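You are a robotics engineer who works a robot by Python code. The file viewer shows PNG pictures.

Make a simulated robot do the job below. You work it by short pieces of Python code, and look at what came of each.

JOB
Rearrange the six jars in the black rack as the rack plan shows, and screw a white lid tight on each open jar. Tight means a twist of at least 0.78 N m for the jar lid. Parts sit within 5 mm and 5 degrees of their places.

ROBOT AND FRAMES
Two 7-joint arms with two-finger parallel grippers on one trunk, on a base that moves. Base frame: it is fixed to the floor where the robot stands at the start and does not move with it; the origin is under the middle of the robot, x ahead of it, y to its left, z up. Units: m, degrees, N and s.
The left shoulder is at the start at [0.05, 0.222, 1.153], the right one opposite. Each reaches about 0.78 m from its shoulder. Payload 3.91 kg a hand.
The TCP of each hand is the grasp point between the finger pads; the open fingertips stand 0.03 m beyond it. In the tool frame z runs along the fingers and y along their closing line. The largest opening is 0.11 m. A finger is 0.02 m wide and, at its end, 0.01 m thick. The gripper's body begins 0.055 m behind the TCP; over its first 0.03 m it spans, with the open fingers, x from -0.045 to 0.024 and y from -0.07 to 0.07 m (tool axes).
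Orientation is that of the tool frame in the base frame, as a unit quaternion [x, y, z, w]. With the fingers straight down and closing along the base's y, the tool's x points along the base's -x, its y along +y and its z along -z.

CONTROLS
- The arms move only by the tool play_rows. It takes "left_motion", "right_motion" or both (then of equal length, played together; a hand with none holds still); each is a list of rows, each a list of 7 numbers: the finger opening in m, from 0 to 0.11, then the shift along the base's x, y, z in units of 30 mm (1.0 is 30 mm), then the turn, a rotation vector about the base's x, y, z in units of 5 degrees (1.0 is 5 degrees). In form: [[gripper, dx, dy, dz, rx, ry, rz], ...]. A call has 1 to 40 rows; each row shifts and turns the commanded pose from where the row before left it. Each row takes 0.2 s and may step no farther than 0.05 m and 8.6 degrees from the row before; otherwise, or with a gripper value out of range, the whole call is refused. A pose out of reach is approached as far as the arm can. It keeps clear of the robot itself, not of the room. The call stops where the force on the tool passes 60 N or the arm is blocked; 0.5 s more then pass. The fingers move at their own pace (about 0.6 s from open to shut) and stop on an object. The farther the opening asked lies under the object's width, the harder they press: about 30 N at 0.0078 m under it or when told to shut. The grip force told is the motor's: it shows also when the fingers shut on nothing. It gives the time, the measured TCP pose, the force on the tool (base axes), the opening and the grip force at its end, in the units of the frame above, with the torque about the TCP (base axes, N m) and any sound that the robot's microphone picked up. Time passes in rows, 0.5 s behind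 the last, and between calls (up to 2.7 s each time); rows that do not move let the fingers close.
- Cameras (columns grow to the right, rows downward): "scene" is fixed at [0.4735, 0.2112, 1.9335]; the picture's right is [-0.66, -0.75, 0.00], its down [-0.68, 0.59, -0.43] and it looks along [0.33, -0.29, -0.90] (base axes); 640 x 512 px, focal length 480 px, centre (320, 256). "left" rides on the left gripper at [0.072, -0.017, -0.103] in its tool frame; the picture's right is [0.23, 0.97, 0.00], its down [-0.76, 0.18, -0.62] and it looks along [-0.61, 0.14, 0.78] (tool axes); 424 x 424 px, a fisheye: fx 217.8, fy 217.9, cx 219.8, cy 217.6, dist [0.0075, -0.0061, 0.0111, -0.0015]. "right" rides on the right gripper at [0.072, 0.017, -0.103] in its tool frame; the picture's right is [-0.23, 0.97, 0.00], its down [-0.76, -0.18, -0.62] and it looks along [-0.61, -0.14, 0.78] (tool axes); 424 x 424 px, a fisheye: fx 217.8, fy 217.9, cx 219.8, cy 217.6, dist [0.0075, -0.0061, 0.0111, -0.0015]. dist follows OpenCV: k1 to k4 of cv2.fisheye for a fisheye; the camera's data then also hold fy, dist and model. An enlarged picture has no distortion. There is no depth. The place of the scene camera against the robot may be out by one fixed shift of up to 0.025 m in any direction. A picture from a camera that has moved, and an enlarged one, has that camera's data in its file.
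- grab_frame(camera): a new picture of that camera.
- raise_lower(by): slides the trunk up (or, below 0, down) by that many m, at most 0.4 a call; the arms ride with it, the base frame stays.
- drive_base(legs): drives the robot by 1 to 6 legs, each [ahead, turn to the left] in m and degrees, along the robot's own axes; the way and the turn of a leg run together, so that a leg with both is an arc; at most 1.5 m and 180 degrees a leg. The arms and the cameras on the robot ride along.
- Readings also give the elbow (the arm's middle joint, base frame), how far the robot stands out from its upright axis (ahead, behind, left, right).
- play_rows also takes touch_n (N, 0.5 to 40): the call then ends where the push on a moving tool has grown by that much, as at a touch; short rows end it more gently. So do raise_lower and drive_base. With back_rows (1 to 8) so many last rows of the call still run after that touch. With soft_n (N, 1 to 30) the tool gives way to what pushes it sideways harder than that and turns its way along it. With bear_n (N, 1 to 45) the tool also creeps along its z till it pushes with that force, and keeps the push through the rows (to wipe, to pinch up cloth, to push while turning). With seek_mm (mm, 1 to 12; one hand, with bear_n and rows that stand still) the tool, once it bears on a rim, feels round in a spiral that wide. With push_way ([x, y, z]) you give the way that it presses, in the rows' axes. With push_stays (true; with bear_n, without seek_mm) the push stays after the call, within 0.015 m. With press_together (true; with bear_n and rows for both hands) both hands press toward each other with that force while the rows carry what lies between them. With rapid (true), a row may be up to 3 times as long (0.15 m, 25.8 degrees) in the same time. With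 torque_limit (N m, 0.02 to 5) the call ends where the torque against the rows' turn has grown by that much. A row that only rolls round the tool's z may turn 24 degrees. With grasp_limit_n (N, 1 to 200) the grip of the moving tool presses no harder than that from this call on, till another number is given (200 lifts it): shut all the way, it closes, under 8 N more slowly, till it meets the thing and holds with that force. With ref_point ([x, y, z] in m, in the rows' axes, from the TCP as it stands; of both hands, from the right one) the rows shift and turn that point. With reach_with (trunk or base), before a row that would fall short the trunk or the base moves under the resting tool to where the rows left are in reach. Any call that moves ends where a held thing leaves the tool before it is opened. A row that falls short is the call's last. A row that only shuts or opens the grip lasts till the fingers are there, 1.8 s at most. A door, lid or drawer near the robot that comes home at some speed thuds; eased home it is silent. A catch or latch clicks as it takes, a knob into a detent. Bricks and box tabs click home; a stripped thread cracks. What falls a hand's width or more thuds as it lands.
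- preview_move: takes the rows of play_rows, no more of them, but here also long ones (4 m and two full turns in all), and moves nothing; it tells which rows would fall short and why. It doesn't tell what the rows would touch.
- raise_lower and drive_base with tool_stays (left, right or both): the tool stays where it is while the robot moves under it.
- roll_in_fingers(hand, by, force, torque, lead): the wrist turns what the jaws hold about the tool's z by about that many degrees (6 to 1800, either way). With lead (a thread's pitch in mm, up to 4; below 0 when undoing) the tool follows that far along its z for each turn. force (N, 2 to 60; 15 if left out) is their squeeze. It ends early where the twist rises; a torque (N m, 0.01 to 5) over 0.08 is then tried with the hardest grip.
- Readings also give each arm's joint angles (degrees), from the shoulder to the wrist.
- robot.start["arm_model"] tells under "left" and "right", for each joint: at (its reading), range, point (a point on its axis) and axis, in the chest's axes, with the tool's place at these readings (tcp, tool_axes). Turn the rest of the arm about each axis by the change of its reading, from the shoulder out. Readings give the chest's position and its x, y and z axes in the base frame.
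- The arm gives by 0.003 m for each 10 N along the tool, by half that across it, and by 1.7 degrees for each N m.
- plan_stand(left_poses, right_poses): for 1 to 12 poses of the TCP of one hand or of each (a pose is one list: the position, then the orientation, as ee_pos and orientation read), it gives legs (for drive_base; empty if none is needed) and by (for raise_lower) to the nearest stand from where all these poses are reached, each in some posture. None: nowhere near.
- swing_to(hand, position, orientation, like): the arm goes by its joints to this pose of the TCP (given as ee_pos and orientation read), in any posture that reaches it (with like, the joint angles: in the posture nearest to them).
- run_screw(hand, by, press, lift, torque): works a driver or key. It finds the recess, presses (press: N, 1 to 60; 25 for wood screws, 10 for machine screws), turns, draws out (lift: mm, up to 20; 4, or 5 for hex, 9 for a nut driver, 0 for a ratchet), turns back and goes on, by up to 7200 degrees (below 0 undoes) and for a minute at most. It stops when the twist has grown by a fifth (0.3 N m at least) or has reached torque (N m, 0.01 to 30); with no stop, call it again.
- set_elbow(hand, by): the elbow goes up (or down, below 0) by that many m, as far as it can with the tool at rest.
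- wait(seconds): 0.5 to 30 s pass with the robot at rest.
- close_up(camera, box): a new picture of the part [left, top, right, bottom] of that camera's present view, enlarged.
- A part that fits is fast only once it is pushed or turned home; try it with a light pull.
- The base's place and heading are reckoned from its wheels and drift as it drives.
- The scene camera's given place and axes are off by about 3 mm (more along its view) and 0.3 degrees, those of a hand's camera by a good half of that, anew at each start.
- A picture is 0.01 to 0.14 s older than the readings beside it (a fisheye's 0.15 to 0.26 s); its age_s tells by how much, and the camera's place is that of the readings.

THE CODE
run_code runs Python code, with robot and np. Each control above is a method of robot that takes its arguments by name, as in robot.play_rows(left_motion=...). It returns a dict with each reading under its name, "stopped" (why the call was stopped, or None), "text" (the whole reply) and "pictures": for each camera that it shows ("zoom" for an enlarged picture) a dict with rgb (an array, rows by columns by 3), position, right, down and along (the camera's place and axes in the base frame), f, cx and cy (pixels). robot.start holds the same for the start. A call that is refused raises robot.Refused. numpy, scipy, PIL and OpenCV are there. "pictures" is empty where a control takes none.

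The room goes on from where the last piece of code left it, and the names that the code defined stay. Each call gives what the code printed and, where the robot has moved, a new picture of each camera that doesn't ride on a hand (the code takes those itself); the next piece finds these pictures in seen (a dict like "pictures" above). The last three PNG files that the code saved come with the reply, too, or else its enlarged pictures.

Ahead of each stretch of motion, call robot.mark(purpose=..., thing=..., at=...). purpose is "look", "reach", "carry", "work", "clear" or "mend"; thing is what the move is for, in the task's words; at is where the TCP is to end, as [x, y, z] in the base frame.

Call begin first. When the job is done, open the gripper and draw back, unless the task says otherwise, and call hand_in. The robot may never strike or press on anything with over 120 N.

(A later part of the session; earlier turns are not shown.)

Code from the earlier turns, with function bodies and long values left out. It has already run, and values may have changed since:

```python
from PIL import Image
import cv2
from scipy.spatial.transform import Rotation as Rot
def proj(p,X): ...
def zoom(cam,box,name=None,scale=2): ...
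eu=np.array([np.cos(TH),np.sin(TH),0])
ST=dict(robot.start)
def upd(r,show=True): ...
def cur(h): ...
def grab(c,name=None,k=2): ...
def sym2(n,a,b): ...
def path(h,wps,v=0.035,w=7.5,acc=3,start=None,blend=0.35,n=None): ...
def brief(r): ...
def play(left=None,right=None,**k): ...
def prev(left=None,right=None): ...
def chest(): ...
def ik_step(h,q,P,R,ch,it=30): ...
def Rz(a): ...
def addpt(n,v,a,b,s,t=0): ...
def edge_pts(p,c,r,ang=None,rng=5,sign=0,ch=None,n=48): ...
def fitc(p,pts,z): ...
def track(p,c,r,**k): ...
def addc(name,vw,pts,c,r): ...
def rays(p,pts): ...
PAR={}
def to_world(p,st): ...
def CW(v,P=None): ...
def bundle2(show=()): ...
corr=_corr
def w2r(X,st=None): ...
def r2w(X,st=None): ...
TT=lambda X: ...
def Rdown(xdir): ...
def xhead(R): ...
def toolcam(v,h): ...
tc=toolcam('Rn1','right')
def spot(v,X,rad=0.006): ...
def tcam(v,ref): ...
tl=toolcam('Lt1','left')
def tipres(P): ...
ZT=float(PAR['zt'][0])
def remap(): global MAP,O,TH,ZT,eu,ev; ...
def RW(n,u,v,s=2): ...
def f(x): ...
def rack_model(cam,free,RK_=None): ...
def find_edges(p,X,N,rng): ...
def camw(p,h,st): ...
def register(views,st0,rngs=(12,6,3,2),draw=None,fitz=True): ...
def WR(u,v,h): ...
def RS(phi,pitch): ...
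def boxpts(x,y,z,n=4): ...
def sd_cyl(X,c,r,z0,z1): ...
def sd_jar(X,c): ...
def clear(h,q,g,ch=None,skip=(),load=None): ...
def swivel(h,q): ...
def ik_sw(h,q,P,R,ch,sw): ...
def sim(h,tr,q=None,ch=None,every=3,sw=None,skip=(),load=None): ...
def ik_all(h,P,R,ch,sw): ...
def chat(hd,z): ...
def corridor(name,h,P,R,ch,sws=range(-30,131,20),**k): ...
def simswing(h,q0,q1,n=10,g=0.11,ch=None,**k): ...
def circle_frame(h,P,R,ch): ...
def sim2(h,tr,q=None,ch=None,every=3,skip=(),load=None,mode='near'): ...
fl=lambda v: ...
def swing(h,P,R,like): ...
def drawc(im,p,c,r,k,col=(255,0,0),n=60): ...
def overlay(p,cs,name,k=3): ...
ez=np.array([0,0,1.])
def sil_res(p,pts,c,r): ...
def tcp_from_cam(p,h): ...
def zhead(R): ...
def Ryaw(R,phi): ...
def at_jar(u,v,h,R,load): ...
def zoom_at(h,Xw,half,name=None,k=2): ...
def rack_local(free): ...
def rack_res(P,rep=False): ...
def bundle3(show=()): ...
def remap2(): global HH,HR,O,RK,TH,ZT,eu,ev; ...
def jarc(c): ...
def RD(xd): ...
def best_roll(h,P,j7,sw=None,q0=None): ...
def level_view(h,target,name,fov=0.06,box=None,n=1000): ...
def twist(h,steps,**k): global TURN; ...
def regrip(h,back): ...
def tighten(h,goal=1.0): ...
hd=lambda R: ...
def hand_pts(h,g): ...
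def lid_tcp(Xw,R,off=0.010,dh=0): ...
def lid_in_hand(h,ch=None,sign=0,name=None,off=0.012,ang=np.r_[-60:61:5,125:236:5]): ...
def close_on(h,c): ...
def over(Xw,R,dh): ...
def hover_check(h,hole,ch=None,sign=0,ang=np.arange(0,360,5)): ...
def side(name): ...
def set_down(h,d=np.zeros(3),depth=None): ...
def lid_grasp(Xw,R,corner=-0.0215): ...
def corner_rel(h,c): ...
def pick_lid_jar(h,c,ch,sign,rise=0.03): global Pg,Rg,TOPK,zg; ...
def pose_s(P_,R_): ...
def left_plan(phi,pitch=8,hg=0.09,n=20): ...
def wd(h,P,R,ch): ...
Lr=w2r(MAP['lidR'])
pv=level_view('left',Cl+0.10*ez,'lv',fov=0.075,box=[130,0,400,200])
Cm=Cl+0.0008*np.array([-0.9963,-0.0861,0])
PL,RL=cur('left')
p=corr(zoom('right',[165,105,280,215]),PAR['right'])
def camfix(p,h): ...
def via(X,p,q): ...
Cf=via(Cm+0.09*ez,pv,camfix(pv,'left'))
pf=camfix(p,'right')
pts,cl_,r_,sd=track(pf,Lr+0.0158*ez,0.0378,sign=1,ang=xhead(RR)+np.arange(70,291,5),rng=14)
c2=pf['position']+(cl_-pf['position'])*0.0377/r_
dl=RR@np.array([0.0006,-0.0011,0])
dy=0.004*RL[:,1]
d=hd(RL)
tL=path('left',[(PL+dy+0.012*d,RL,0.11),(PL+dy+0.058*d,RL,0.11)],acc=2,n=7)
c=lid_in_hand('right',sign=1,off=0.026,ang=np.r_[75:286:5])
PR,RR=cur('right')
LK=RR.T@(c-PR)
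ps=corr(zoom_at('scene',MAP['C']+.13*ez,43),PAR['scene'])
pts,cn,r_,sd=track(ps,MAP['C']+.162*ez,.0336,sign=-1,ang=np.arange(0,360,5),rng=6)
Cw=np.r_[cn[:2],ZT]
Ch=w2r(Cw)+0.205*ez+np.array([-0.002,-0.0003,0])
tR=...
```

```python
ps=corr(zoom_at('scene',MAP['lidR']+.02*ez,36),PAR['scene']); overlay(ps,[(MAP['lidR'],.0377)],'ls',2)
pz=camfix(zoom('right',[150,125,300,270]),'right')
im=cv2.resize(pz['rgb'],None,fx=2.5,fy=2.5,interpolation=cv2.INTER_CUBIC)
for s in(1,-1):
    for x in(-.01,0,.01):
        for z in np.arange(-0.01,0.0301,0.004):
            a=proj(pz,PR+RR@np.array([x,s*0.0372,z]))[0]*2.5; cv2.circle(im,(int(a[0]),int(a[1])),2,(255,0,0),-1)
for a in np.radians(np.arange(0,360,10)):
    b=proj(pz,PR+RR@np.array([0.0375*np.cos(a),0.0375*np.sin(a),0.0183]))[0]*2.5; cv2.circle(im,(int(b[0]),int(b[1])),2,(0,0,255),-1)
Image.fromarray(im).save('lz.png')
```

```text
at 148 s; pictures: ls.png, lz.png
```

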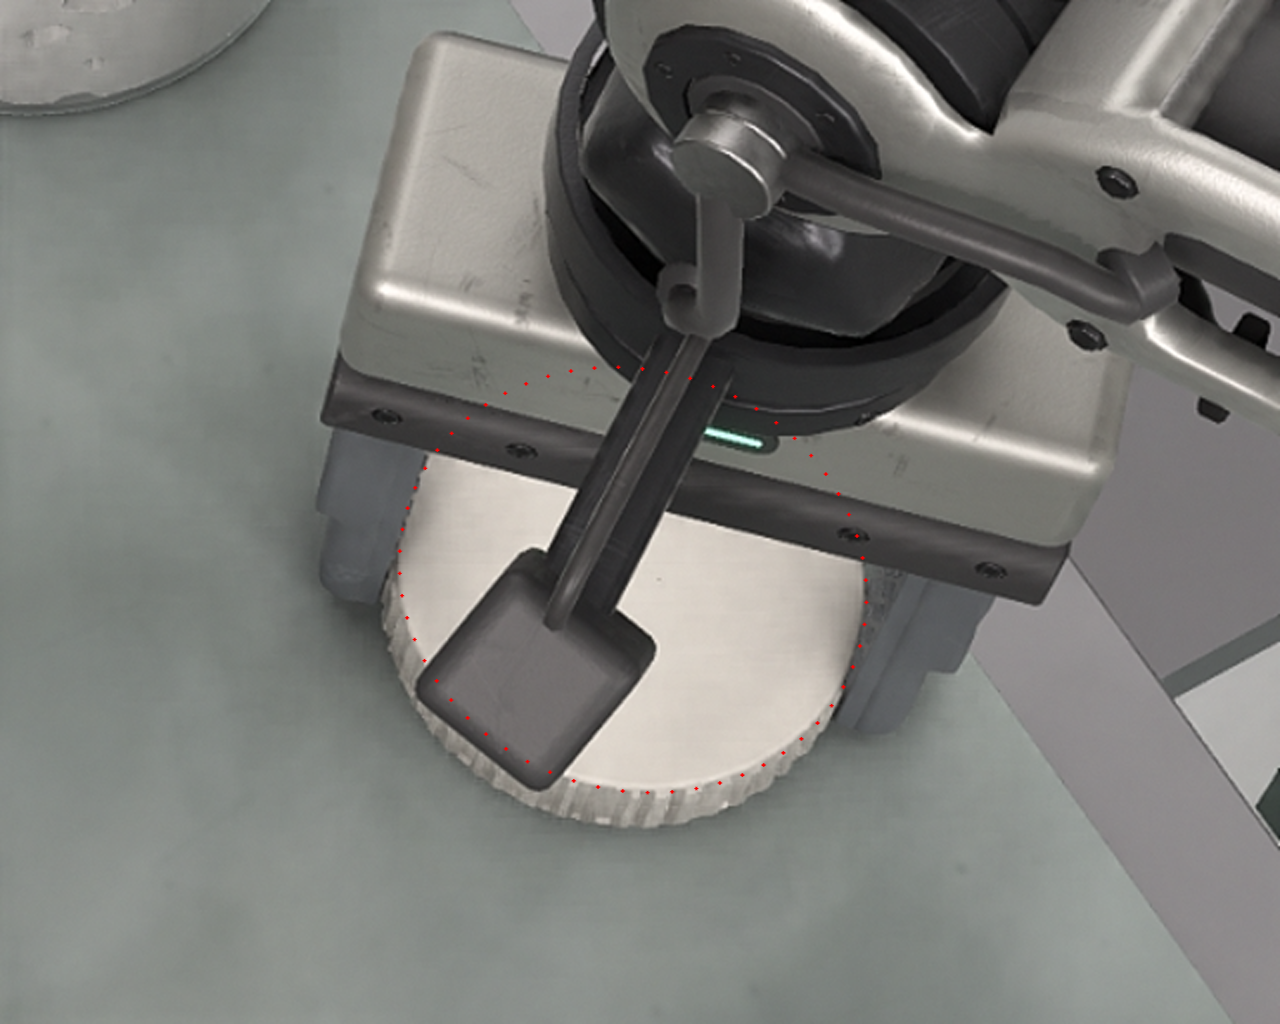

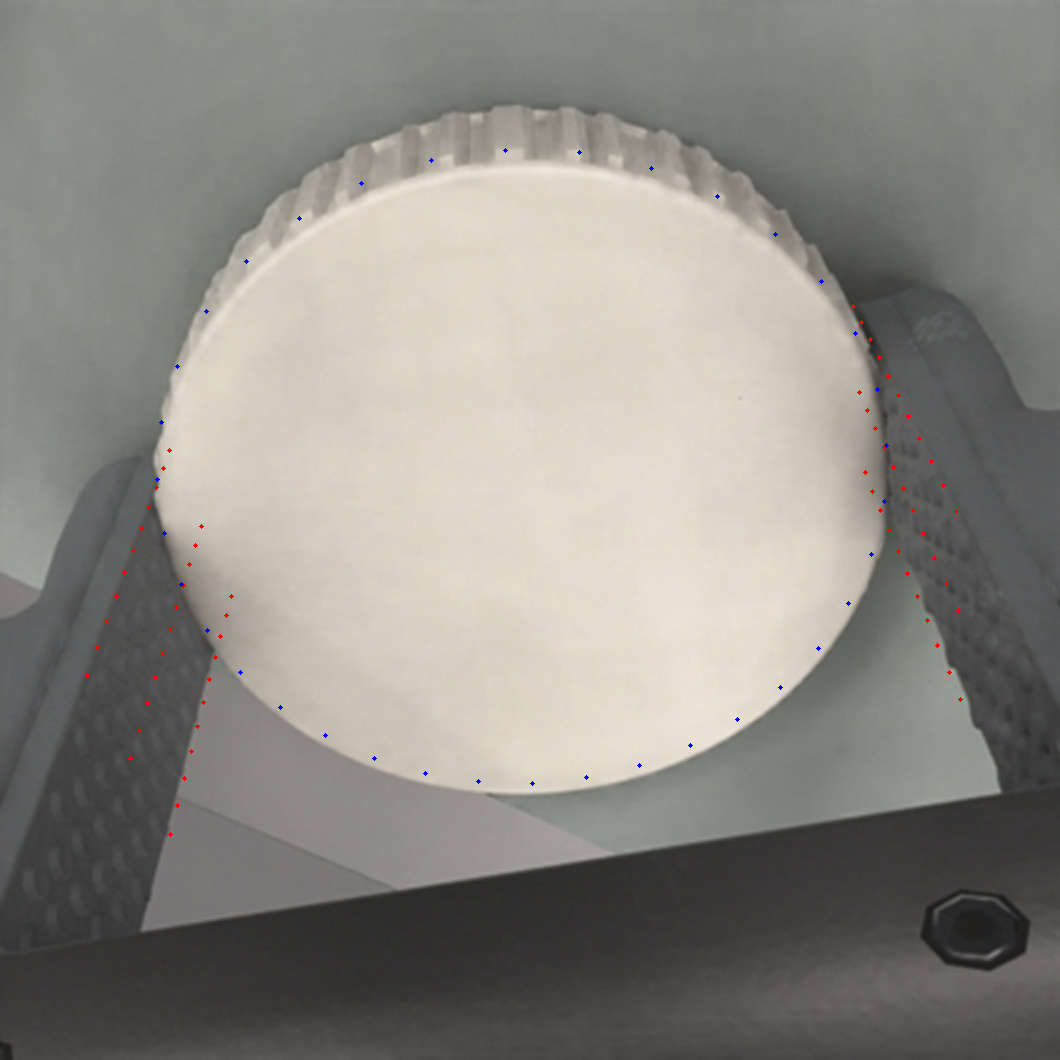

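```python
LK=np.array([-0.0014,0,0.0183])
Ch=w2r(Cw)+0.205*ez+np.array([-0.002,-0.0003,0])-RD(219)@np.r_[LK[:2],0]
tR=path('right',[(PR+0.03*ez,RD(138),0),(PR+0.188*ez-0.02*eu,RD(175),0),(Ch+0.004*ez+0.03*eu,RD(210),0),(Ch,RD(219),0)],v=[0.025,0.04,0.035,0.02],w=8)
robot.mark(purpose='carry',thing='white lid',at=fl(Ch-0.021*ez))
r=play(right=tR); pr_=grab('right','r',2); pl_=grab('left','l',2)
pv=level_view('left',w2r(Cw,5)+0.16*ez,'lv',fov=0.06,box=[160,10,365,160])
```

```text
t 151.2 stopped None chest [0.1824, 0.1803, 1.1552]
  left [ 0.5312 -0.1549  0.9872] T [0.1148 0.135  0.9872] F [0.2, 0.6, -0.2] M [0.02, 0.11, -0.07] gap 0.1024 29.9 
     q [70.7, -19.5, -100.7, 74.1, -19.3, -12.6, -85.2] elb T [-0.0369  0.582   1.0638]
  right [ 0.5301 -0.1611  1.1043] T [0.1151 0.1287 1.1043] F [0.4, 0.1, -0.2] M [0.0, -0.01, -0.02] gap 0.0744 30.4 
     q [114.3, 85.0, -86.7, 118.8, -73.9, 112.6, -164.1] elb T [-0.0511 -0.0761  1.1749]
  > right joints allow a turn about the tool's z of: [330.0, 0.0]
  > stops so far: 1
right in view = [-0.9976 -0.0698  0.    ] mm/px 0.12
at 151 s; pictures: scene, r.png, l.png, lv.png
```

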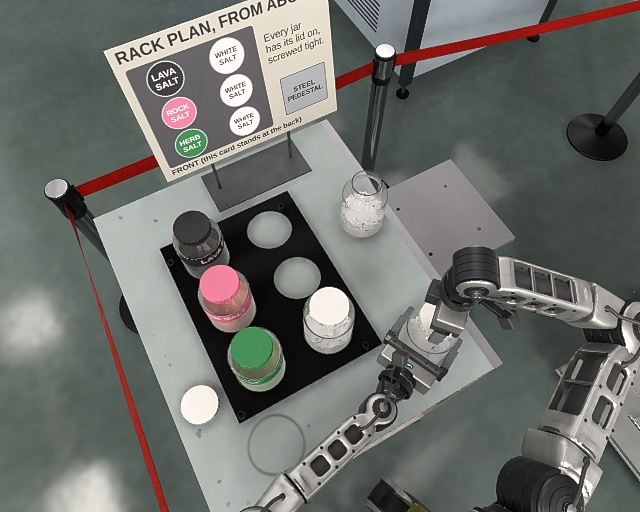

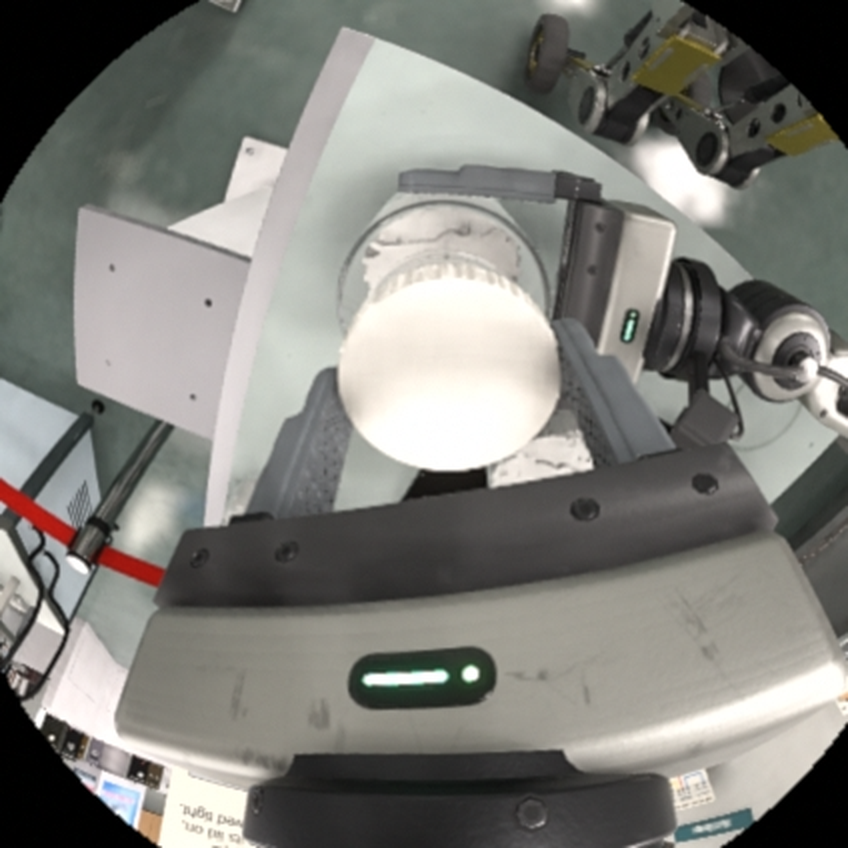

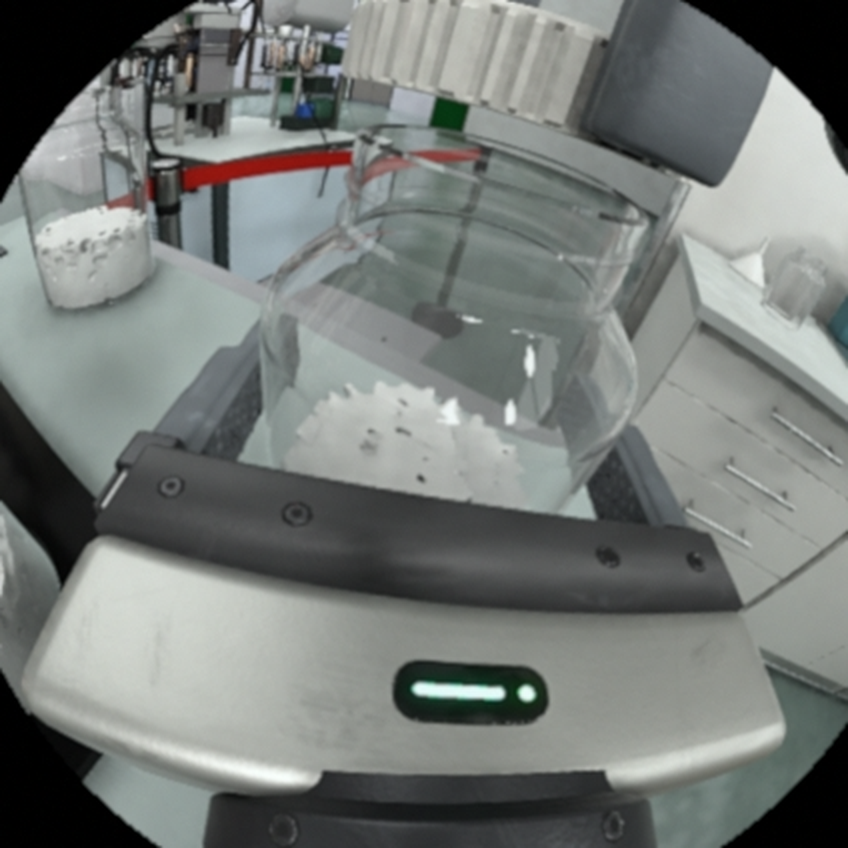

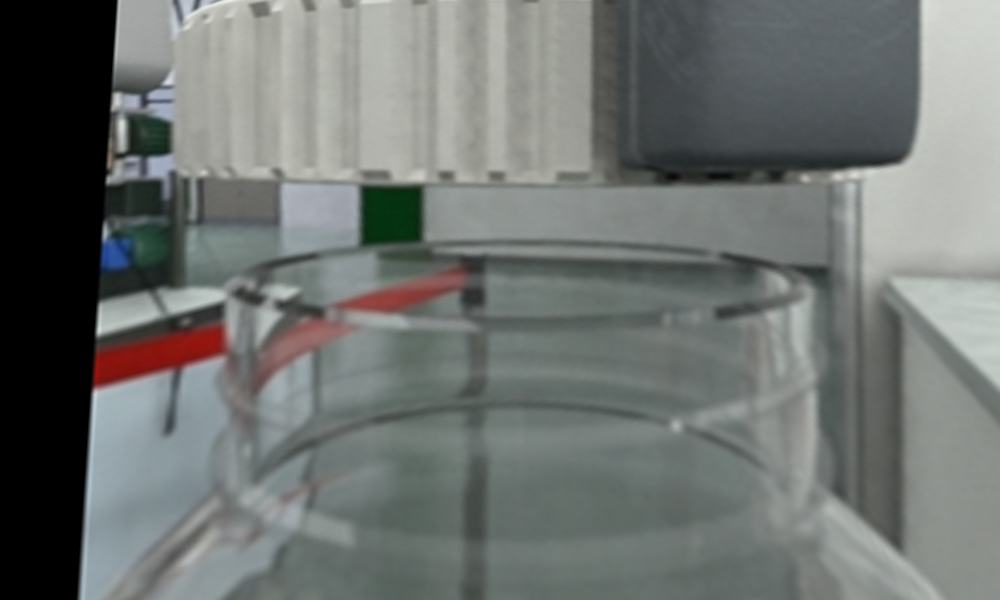

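```python
def lid_vs_jar(h,Cw,name='lj'):
    P,R=cur(h); c=lid_in_hand(h,sign=1,off=0.026,ang=np.r_[75:286:5])
    p=camfix(zoom(h,[155,85,295,225]),h); c0=np.r_[c[:2],ZT+0.118]
    pts,cs,r_,sd=track(p,c0,0.0516,sign=-1,ang=xhead(R)+np.arange(-85,86,4),rng=10)
    print('shoulder - lid',(cs-c)[:2],'r',round(r_,4),'sd',round(sd,5),len(pts),'tilt',np.degrees(R[:2,2])); overlay(p,[(cs,r_)],name,2)
    return cs-c
d1=lid_vs_jar('right',Cw)
PR,RR=cur('right'); ps=corr(zoom_at('scene',Cw+.16*ez,43),PAR['scene']); overlay(ps,[(Cw+(PR[2]-ZT-0.0183)*ez,.0377),(Cw+.162*ez,.0334),(Cw+.118*ez,.0516)],'ls',2)
```

```text
lid: off from plan [ 0.0024  0.0011 -0.0008] tool [-0.0026 -0.0001  0.0191] r 0.0374 sd 0.00016 43
shoulder - lid [-0.0012 -0.0019] r 0.0513 sd 0.00011 42 tilt [-0.0529  0.223 ]
at 151 s; pictures: lj.png, ls.png
```

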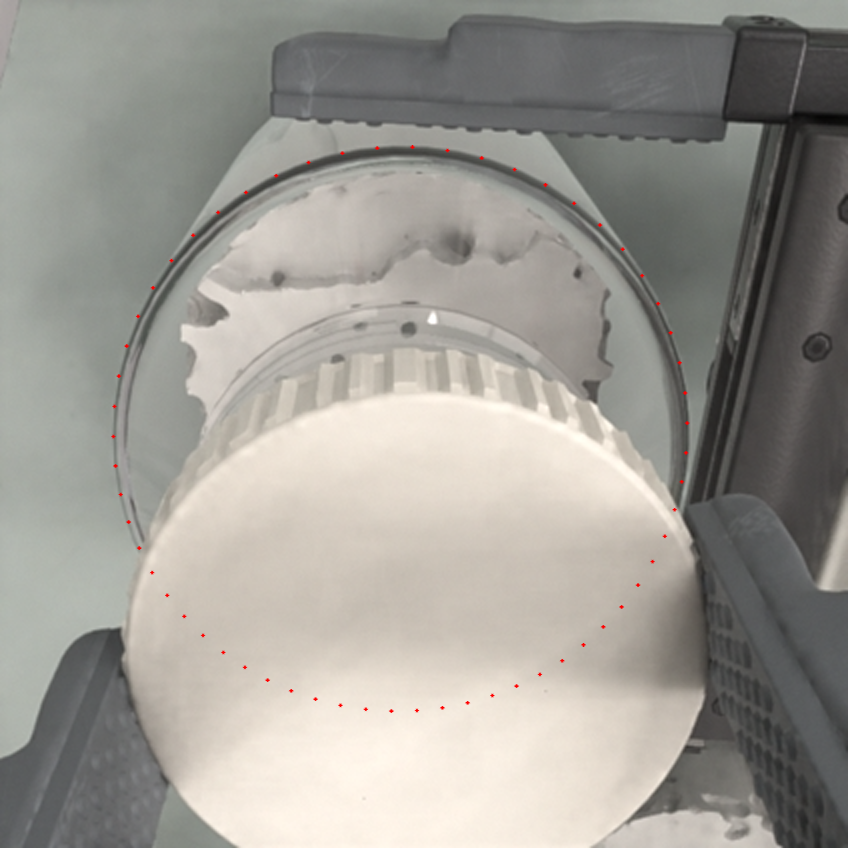

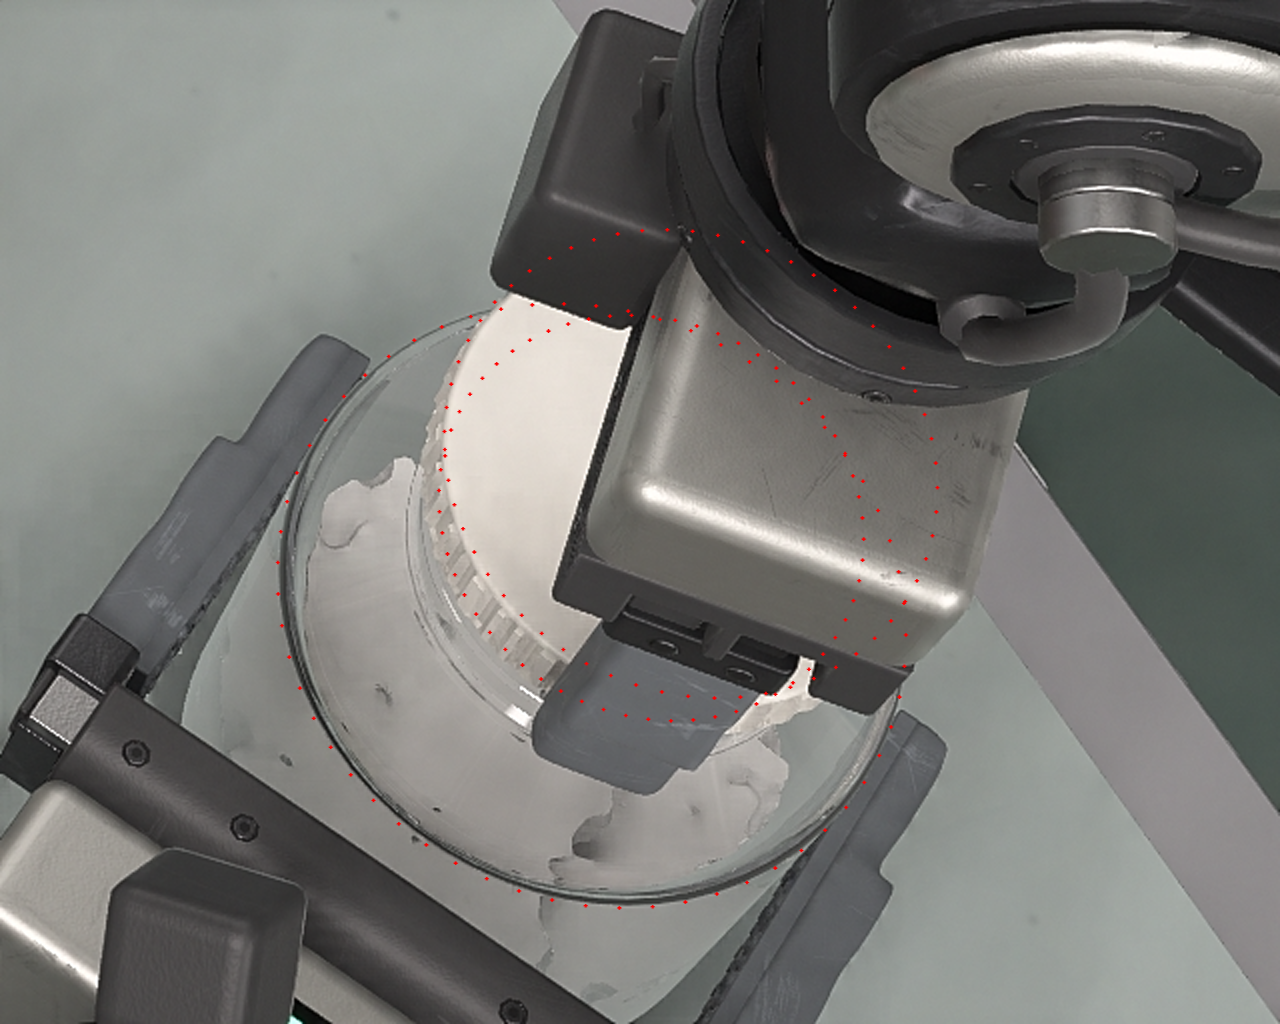

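```python
d=np.array([-0.0003,-0.0012,0])
r=play(right=path('right',[(PR+d-0.005*ez,RR,0),(PR+d-0.029*ez,RR,0)],v=0.005,acc=1),touch_n=4)
print('height',cur('right')[0][2]-ZT)
pv=level_view('left',w2r(Cw,5)+0.16*ez,'lv',fov=0.06,box=[160,10,365,160])
```

```text
t 153.0 stopped stopped in row 6 (right hand): the force on the tool changed by as much as was asked; the commanded pose now lies on the row's line, as far along as the tool got chest [0.1824, 0.1802, 1.1552]
  left [ 0.5307 -0.1548  0.9873] T [0.1143 0.135  0.9873] F [-0.5, 0.1, 0.3] M [0.01, 0.08, 0.02] gap 0.1024 30.4 
     q [70.9, -19.5, -100.9, 74.2, -19.1, -12.9, -85.2] elb T [-0.038   0.5806  1.0616]
  right [ 0.5306 -0.1619  1.0828] T [0.1157 0.128  1.0828] F [0.7, -0.3, 0.2] M [0.07, 0.05, 0.0] gap 0.0744 29.5 
     q [111.7, 86.6, -87.8, 120.6, -76.4, 109.5, -164.8] elb T [-0.0598 -0.0782  1.1738]
  > right joints allow a turn about the tool's z of: [330.0, 0.0]
  > stops so far: 1
  > stopped in row 6 (right hand): the force on the tool changed by as much as was asked; the commanded pose now lies on the row's line, as far along as the tool got
height 0.18584626431180806
right in view = [-0.9971 -0.0758  0.    ] mm/px 0.12
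at 153 s; pictures: scene, lv.png
```

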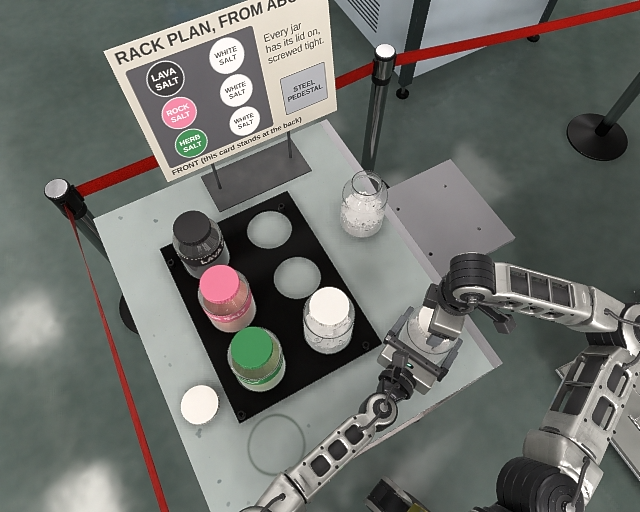

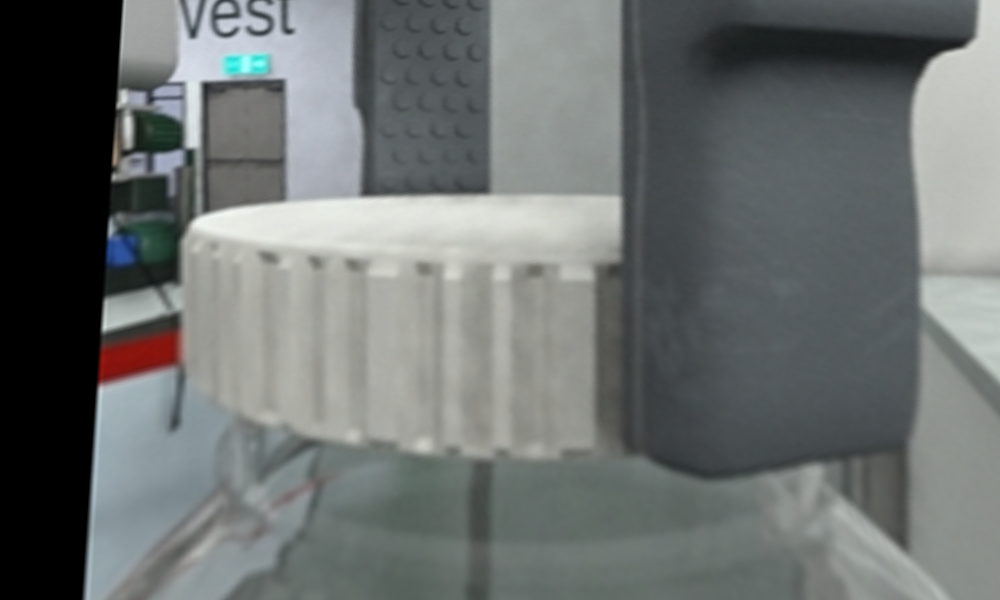

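```python
TURN=0; PR,RR=cur('right'); robot.mark(purpose='work',thing='white lid',at=fl(PR-0.003*ez))
steps=[8,14]+[18]*15+[14,8]
try: r=twist('right',steps,bear_n=4,torque_limit=0.3,ref_point=fl(RR@np.array([-0.0014,0,0])))
except robot.Refused as e:
    print('refused',e); r=twist('right',steps,bear_n=4,torque_limit=0.3)
pv=level_view('left',w2r(Cw,5)+0.16*ez,'lv',fov=0.06,box=[160,10,365,160])
```

```text
t 157.2 stopped None chest [0.1823, 0.1803, 1.1552]
  left [ 0.5294 -0.1548  0.9872] T [0.113  0.1347 0.9872] F [0.4, 0.8, -0.2] M [0.06, 0.13, -0.05] gap 0.1024 30.3 
     q [71.0, -19.5, -101.0, 74.2, -18.9, -12.7, -85.1] elb T [-0.0351  0.5831  1.0652]
  right [ 0.5309 -0.162   1.0782] T [0.116  0.128  1.0782] F [0.6, -0.9, 2.9] M [0.0, 0.06, 0.1] gap 0.0744 30.2 
     q [96.8, 86.6, -73.3, 120.5, -77.1, 109.9, 149.3] elb T [-0.0557 -0.0807  1.1675]
  > right joints allow a turn about the tool's z of: [20.0, -320.0]
  > stops so far: 1
turned 314.1 total 314.1 dz -0.0046
right in view = [-0.9971 -0.0755  0.    ] mm/px 0.12
at 157 s; pictures: scene, lv.png
```

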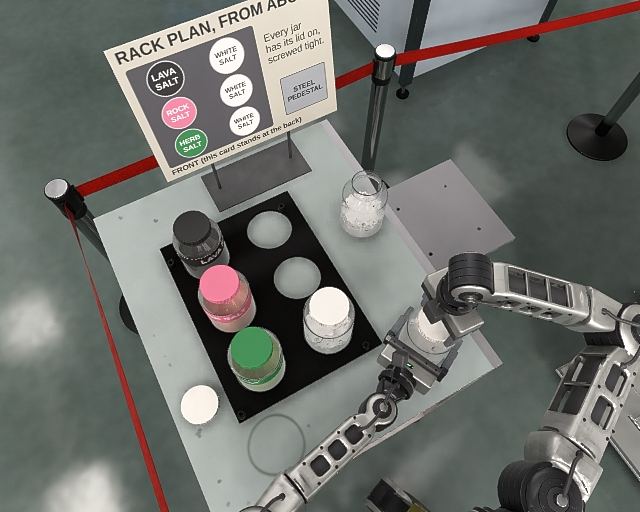

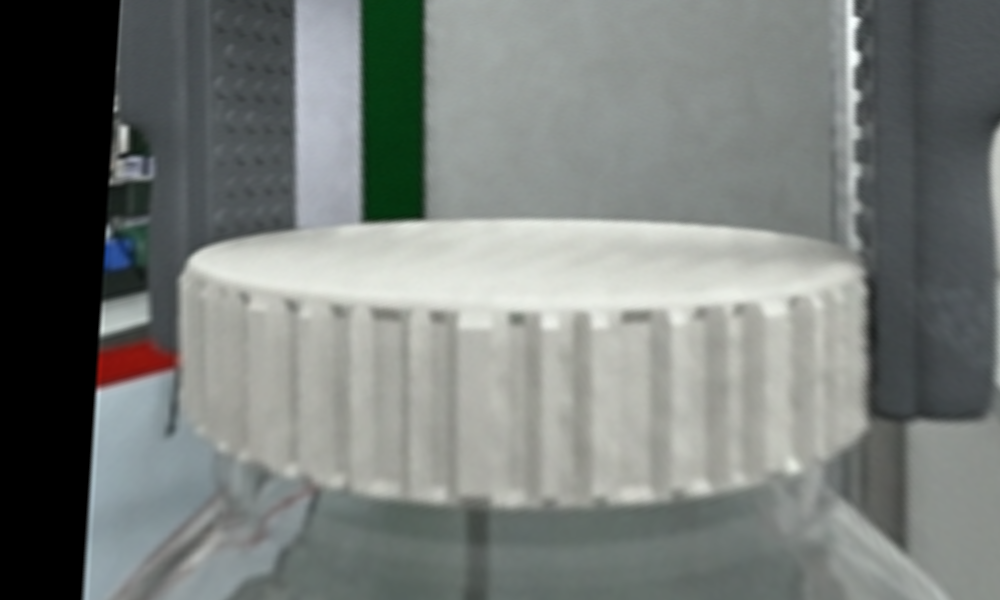

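```python
PR,RR=cur('right'); ax=PR+RR@np.r_[LK[:2],0]; ax[2]=ZT; print('axis',ax-w2r(Cw), 'xdir',xhead(RR)-xhead(RD(0)))
Cax=r2w(ax)
def slant_plan(phi,pitch,verbose=3):
    back=(phi-(xhead(RR)-xhead(RD(0))))%360; q=np.array(ST['right_joint angles']); q[6]-=back; R1=Rz(back)@RR
    Rs=RS(phi,pitch); Ps=lid_grasp(Cax,Rs)
    t1=path('right',[(Ps,Rs,0.092)],start=(PR,R1,0.09),acc=2)
    t2=[(lid_grasp(Cax,RS(phi-a,pitch)),RS(phi-a,pitch),0.075) for a in range(8,57,8)]
    print('back',back); q=sim('right',t1,q=q,every=verbose,skip=('C',)); q=sim('right',t2,q=q,every=2,skip=('C',)); return back,t1,t2
for phi in(95,110):
    back,t1,t2=slant_plan(phi,37)
    t0=[(PR,Rz(back*k/4)@RR,0.09) for k in range(1,5)]
    prev(right=t0+t1+t2)
```

```text
axis [-0.0021 -0.0002 -0.    ] xdir -95.19060956204342
back 190.19060956204342
2 [0.116 0.126 1.075] [ 96  93 -74 118 -69 101 -48] sw -12  [(0.115, 'fing', 'A'), (0.14, 'body', 'A')]
5 [0.117 0.122 1.069] [ 94 101 -79 112 -55  89 -62] sw -9  [(0.112, 'fing', 'A'), (0.158, 'body', 'A')]
8 [0.117 0.119 1.064] [ 93 105 -87 106 -39  83 -76] sw -4  [(0.112, 'fing', 'A'), (0.14, 'box', 'table')]
9 [0.117 0.118 1.063] [ 93 105 -88 106 -38  82 -78] sw -4  [(0.112, 'fing', 'A'), (0.137, 'box', 'table')]
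worst (0.112, 'fing', 'A', 5)
1 [0.114 0.118 1.063] [ 93 114 -87 115 -41  70 -66] sw -4  [(0.126, 'fing', 'A'), (0.137, 'box', 'table')]
3 [0.111 0.119 1.063] [ 90 121 -85 125 -48  56 -52] sw -3  [(0.137, 'box', 'table'), (0.138, 'fing', 'A')]
5 [0.109 0.121 1.063] [ 84 128 -82 135 -59  42 -33] sw 2  [(0.137, 'box', 'table'), (0.141, 'fing', 'A')]
6 [0.107 0.122 1.063] [ 79 130 -78 140 -67  35 -20] sw 6  [(0.136, 'fing', 'A'), (0.137, 'box', 'table')]
worst (0.121, 'fing', 'A', 0)
21 rows: every row is in reach
back 205.19060956204342
2 [0.117 0.126 1.075] [ 95  91 -74 115 -68 103 -63] sw -12  [(0.107, 'fing', 'A'), (0.128, 'body', 'A')]
5 [0.119 0.122 1.069] [ 93  96 -78 107 -53  96 -75] sw -9  [(0.105, 'fing', 'A'), (0.141, 'body', 'A')]
8 [0.12  0.119 1.064] [ 89  97 -84  99 -38  94 -86] sw -3  [(0.105, 'fing', 'A'), (0.14, 'box', 'table')]
9 [0.12  0.119 1.063] [ 89  97 -85  98 -36  93 -88] sw -3  [(0.105, 'fing', 'A'), (0.137, 'box', 'table')]
worst (0.104, 'fing', 'A', 6)
1 [0.117 0.118 1.063] [ 89 106 -85 106 -37  81 -78] sw -2  [(0.117, 'fing', 'A'), (0.137, 'box', 'table')]
3 [0.114 0.118 1.063] [ 88 114 -84 116 -40  68 -67] sw -2  [(0.126, 'fing', 'A'), (0.137, 'box', 'table')]
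5 [0.111 0.119 1.063] [ 86 122 -83 126 -46  54 -53] sw 0  [(0.137, 'box', 'table'), (0.138, 'fing', 'A')]
6 [0.11  0.12  1.063] [ 83 126 -81 131 -51  47 -45] sw 2  [(0.137, 'box', 'table'), (0.144, 'fing', 'A')]
worst (0.113, 'fing', 'A', 0)
21 rows: every row is in reach
at 157 s; pictures: scene
```

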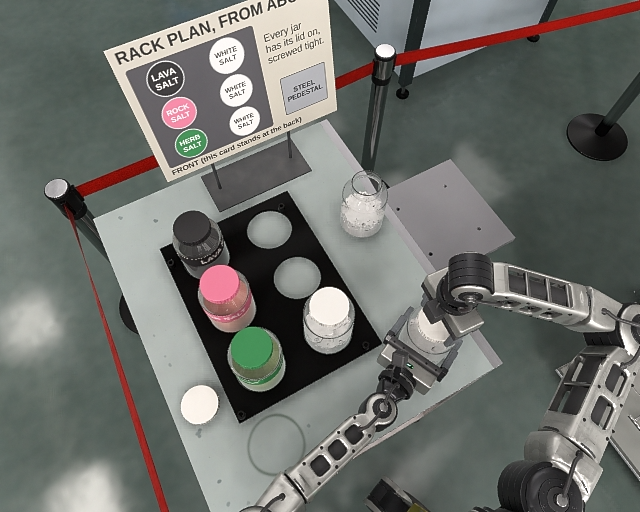

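```python
PHI,PIT=105,37
back=(PHI-(xhead(RR)-xhead(RD(0))))%360; Rs=RS(PHI,PIT); Ps=lid_grasp(Cax,Rs)
st=np.array([10]+[23]*8); rest=back-st.sum(); cum=np.cumsum(st)
tr=[(PR,RR,0.089)]+[(PR,Rot.from_rotvec(-RR[:,2]*np.radians(a)).as_matrix()@RR,0.089) for a in cum]
tr+=path('right',[(Ps,Rs,0.089)],start=tr[-1],acc=1.5,w=8)
print(rest,len(tr))
robot.mark(purpose='work',thing='white lid',at=fl(Ps))
r=play(right=tr)
c=lid_in_hand('right',sign=1,name='lid',off=0.018,ang=np.r_[-60:61:5,125:236:5]); pl_=grab('left','l',2); pr_=grab('right','r',2)
```

```text
6.19060956204342 19
t 161.6 stopped None chest [0.1827, 0.1798, 1.155]
  left [ 0.5295 -0.1548  0.9872] T [0.1131 0.1347 0.9872] F [0.0, 0.8, -0.5] M [0.15, 0.22, -0.11] gap 0.1024 30.3 
     q [71.2, -19.5, -100.8, 74.5, -18.2, -12.9, -85.6] elb T [-0.0367  0.5857  1.0636]
  right [ 0.532  -0.1719  1.0628] T [0.1192 0.1185 1.0628] F [0.6, -0.1, 0.0] M [0.02, -0.01, -0.01] gap 0.0891 0.1 
     q [85.7, 99.8, -82.1, 100.4, -35.9, 89.4, -85.2] elb T [-0.1194 -0.0981  1.1594]
  > right joints allow a turn about the tool's z of: [260.0, -90.0]
  > stops so far: 1
lid: off from plan [ 0.0002 -0.0017  0.0026] tool [0.0072 0.0001 0.0104] r 0.0385 sd 9e-05 41
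at 162 s; pictures: scene, lid.png, l.png, r.png
```

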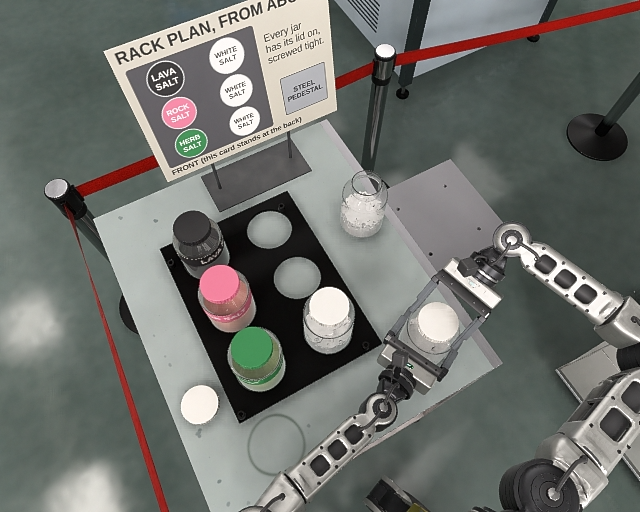

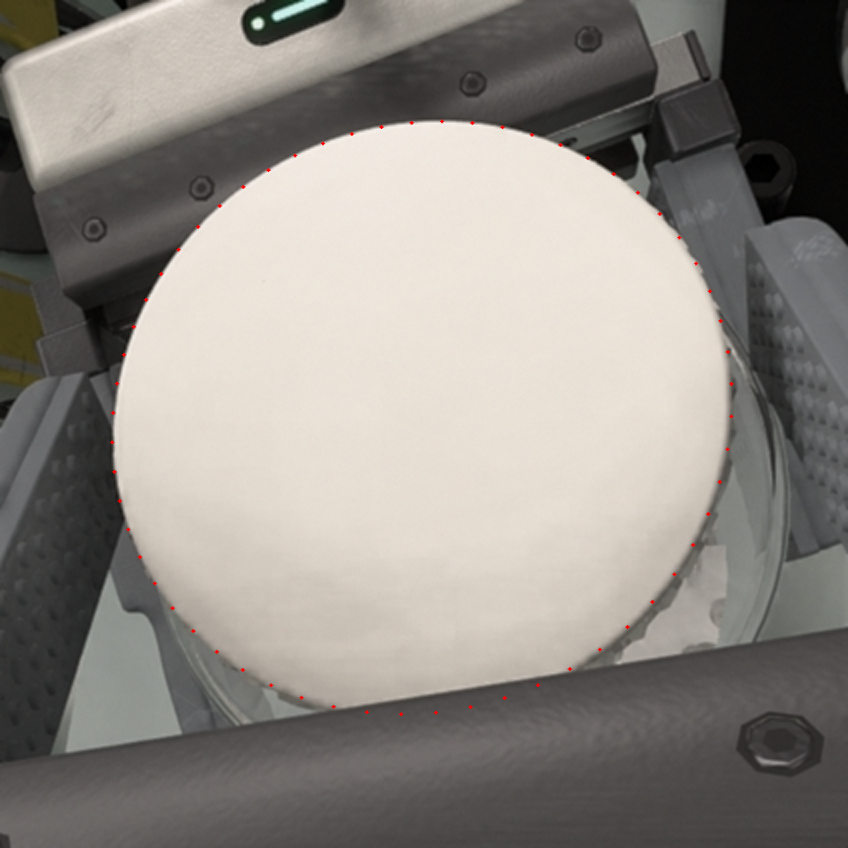

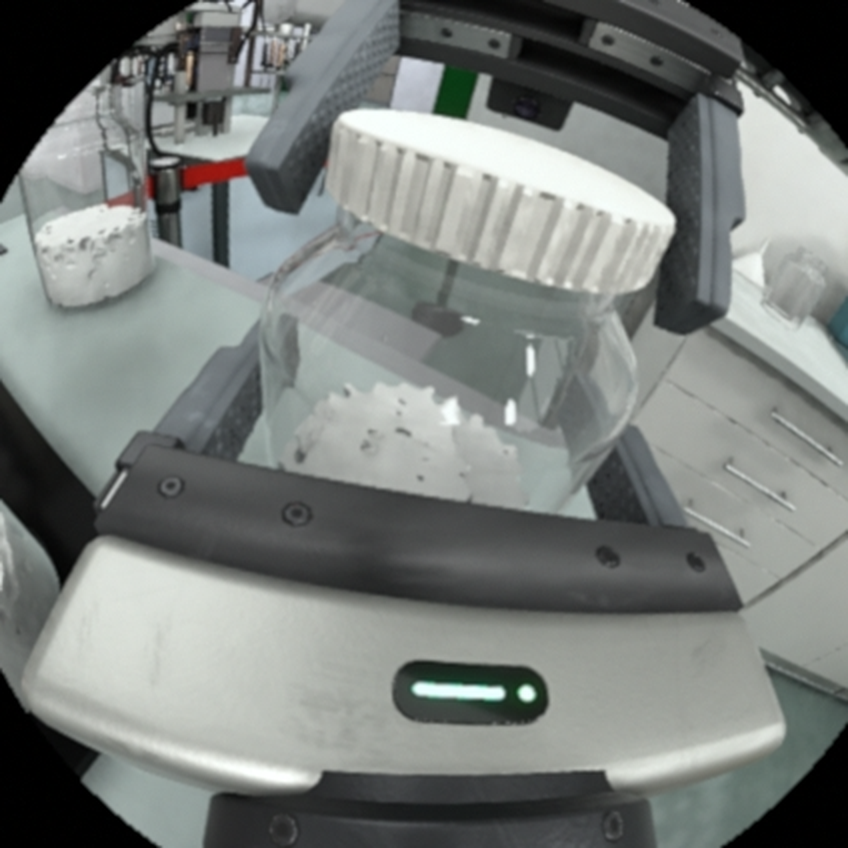

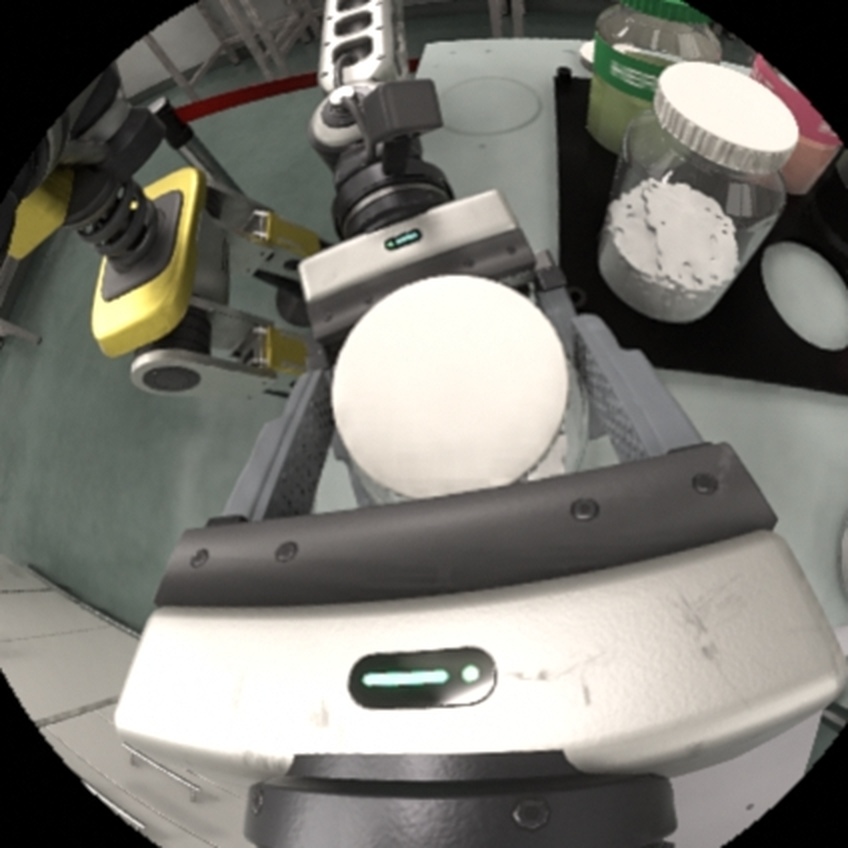

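```python
P,R=cur('right'); r=play(right=[(P+0.0018*ez,R,0.087),(P+0.0018*ez,R,0.0)])
c=lid_in_hand('right',sign=1,off=0.018); P,R=cur('right'); TOPK=R.T@(c-P)
M0={h:(np.array(ST[h+'_wrist_force']),np.array(ST[h+'_wrist_torque'])) for h in('left','right')}
def axis_torque(h,c):
    P,R=cur(h); return float((np.array(ST[h+'_wrist_torque'])+np.cross(P-c,ST[h+'_wrist_force']))[2])
def twist2(h,steps,**k):
    global TURN
    P,R=cur(h); y0=zhead(R)
    r=upd(robot.play_rows(**{h+'_motion':[[0.0,0,0,-s/360*0.004/0.03,0,0,-s/5] for s in steps]},ref_point=fl(R@TOPK),**k),False); brief(r)
    P1,R1=cur(h); d=(y0-zhead(R1)+180)%360-180; TURN+=d; c=P1+R1@TOPK
    print('turned',round(d,1),'total',round(TURN,1),'axis torque lid hand',round(axis_torque(h,c),2),'holder',round(axis_torque('left' if h=='right' else 'right',c),2)); return r
if 0.073<ST['right_finger_gap']<0.0765:
    r=twist2('right',[2]+[3]*17,torque_limit=0.65)
    c=lid_in_hand('right',sign=1,name='lid',off=0.018); pl_=grab('left','l',2)
```

```text
t 163.1 stopped None chest [0.1829, 0.1795, 1.155]
  left [ 0.5295 -0.1551  0.9872] T [0.1132 0.1344 0.9872] F [-0.9, 1.1, 0.4] M [-0.05, 0.09, 0.05] gap 0.1024 30.1 
     q [71.1, -19.5, -100.8, 74.5, -18.3, -13.0, -85.6] elb T [-0.0364  0.5827  1.0635]
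  right [ 0.5322 -0.1732  1.0636] T [0.1197 0.1173 1.0636] F [1.2, -1.1, 0.2] M [-0.08, -0.03, 0.0] gap 0.0738 30.1 
     q [85.7, 99.6, -81.8, 100.1, -35.9, 89.9, -85.2] elb T [-0.1189 -0.0981  1.1574]
  > right joints allow a turn about the tool's z of: [260.0, -90.0]
  > stops so far: 1
lid: off from plan [-0.     -0.0017  0.0002] tool [ 0.0053 -0.0001  0.0119] r 0.0378 sd 8e-05 41
t 168.8 stopped stopped in row 18 (right hand): the torque grew by the amount asked; the commanded pose is now the measured one chest [0.1825, 0.1813, 1.1558]
  left [ 0.5292 -0.1527  0.9871] T [0.1124 0.1367 0.9871] F [-0.4, 1.0, 1.3] M [0.06, 0.02, -0.18] gap 0.1024 29.9 
     q [70.7, -19.1, -100.3, 73.9, -19.4, -10.4, -85.6] elb T [-0.037   0.5844  1.0575]
  right [ 0.5229 -0.1684  1.0635] T [0.1096 0.12   1.0635] F [0.8, -0.2, -0.2] M [0.09, 0.09, 0.07] gap 0.0736 29.4 
     q [84.3, 124.3, -81.9, 128.7, -48.8, 49.6, -48.7] elb T [-0.2454 -0.0991  1.1748]
  > right joints allow a turn about the tool's z of: [300.0, -140.0]
  > stops so far: 1
  > stopped in row 18 (right hand): the torque grew by the amount asked; the commanded pose is now the measured one
turned 48.4 total 362.5 axis torque lid hand 0.08 holder -0.18
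lid: off from plan [-0.0012 -0.0012  0.0003] tool [ 0.0054 -0.      0.0119] r 0.0378 sd 0.00012 41
at 169 s; pictures: scene, lid.png, l.png
```

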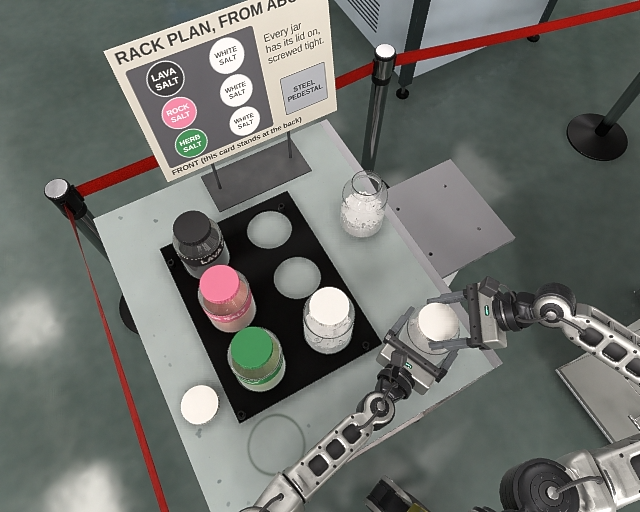

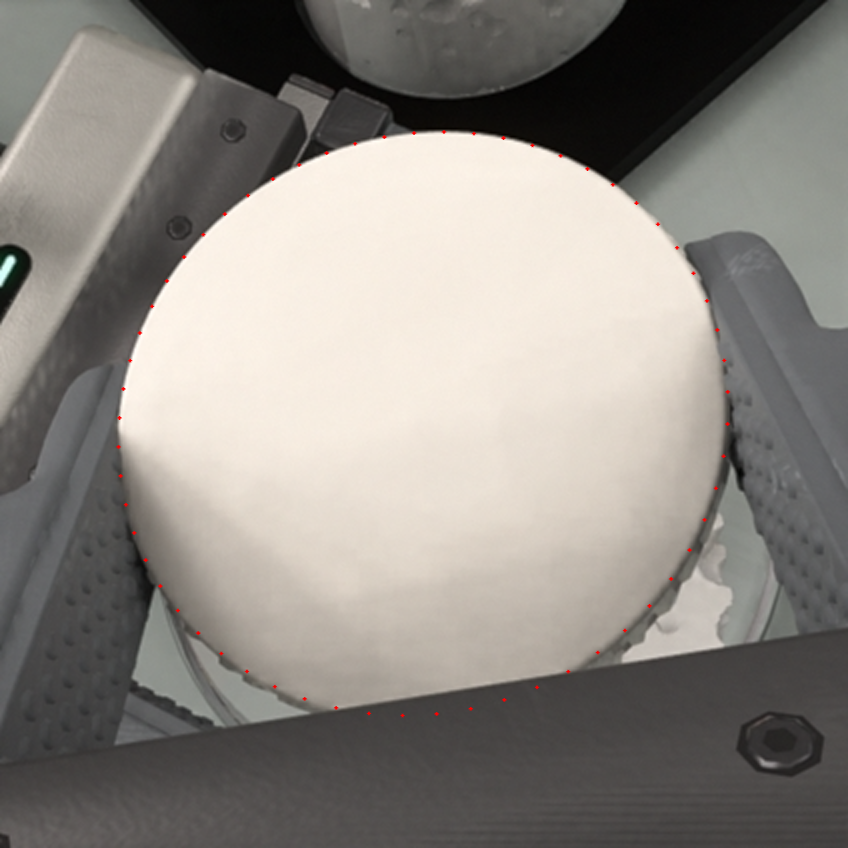

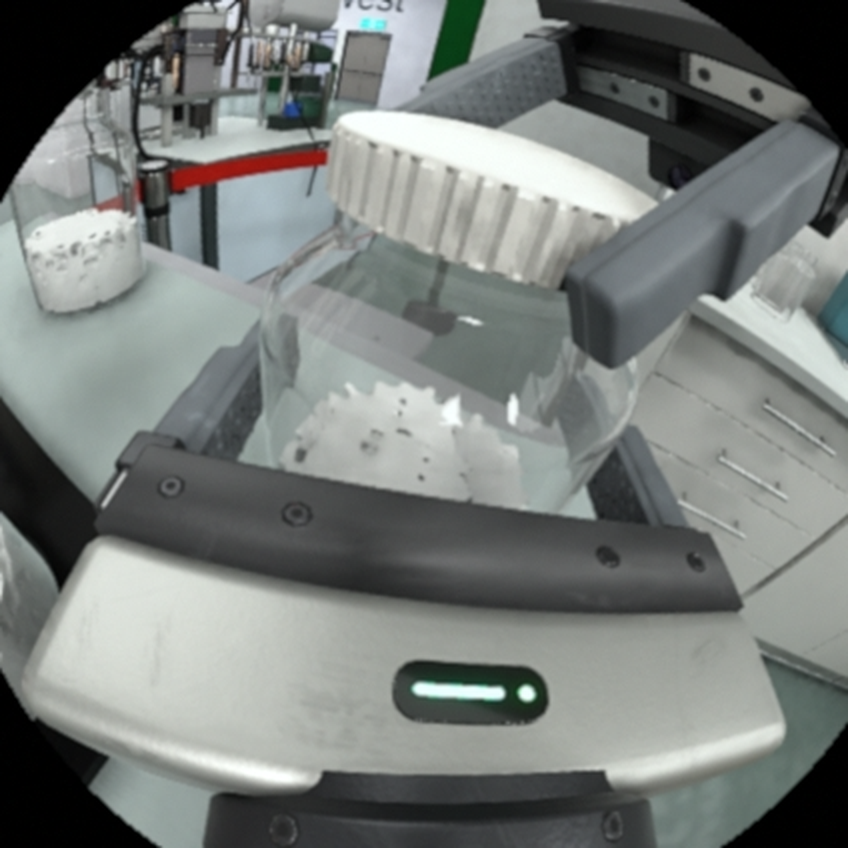

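```python
def held(h):
    P,R=cur(h); return axis_torque(h,P+R@TOPK)
r=twist2('right',[2,2.5,2.5,1.5])
for i in range(2):
    m=held('right')
    if m>=0.93 or r['stopped'] or 'crack' in r['text']: break
    d=float(np.clip((1.05-m)/0.06,2,5)); r=twist2('right',[d/2,d/2])
c=lid_in_hand('right',sign=1,off=0.018); pl_=grab('left','l',2)
```

```text
t 169.8 stopped None chest [0.1824, 0.1811, 1.1557]
  left [ 0.5279 -0.1536  0.9871] T [0.1113 0.1355 0.9871] F [1.5, 2.6, 0.2] M [-0.13, 0.02, -1.86] gap 0.1024 29.7 
     q [70.0, -18.6, -99.3, 72.8, -20.6, -5.6, -85.8] elb T [-0.0392  0.585   1.057 ]
  right [ 0.5197 -0.1645  1.0639] T [0.1056 0.1231 1.0639] F [-3.3, -3.2, 0.1] M [0.06, 0.18, 1.84] gap 0.0736 30.0 
     q [81.9, 126.7, -80.4, 132.5, -51.8, 44.8, -42.6] elb T [-0.2565 -0.0948  1.1827]
  > right joints allow a turn about the tool's z of: [290.0, -140.0]
  > stops so far: 1
turned 4.8 total 367.3 axis torque lid hand 1.84 holder -1.87
lid: off from plan [-0.0013 -0.001   0.0001] tool [ 0.0052 -0.0001  0.012 ] r 0.0377 sd 9e-05 41
at 170 s; pictures: scene, l.png
```

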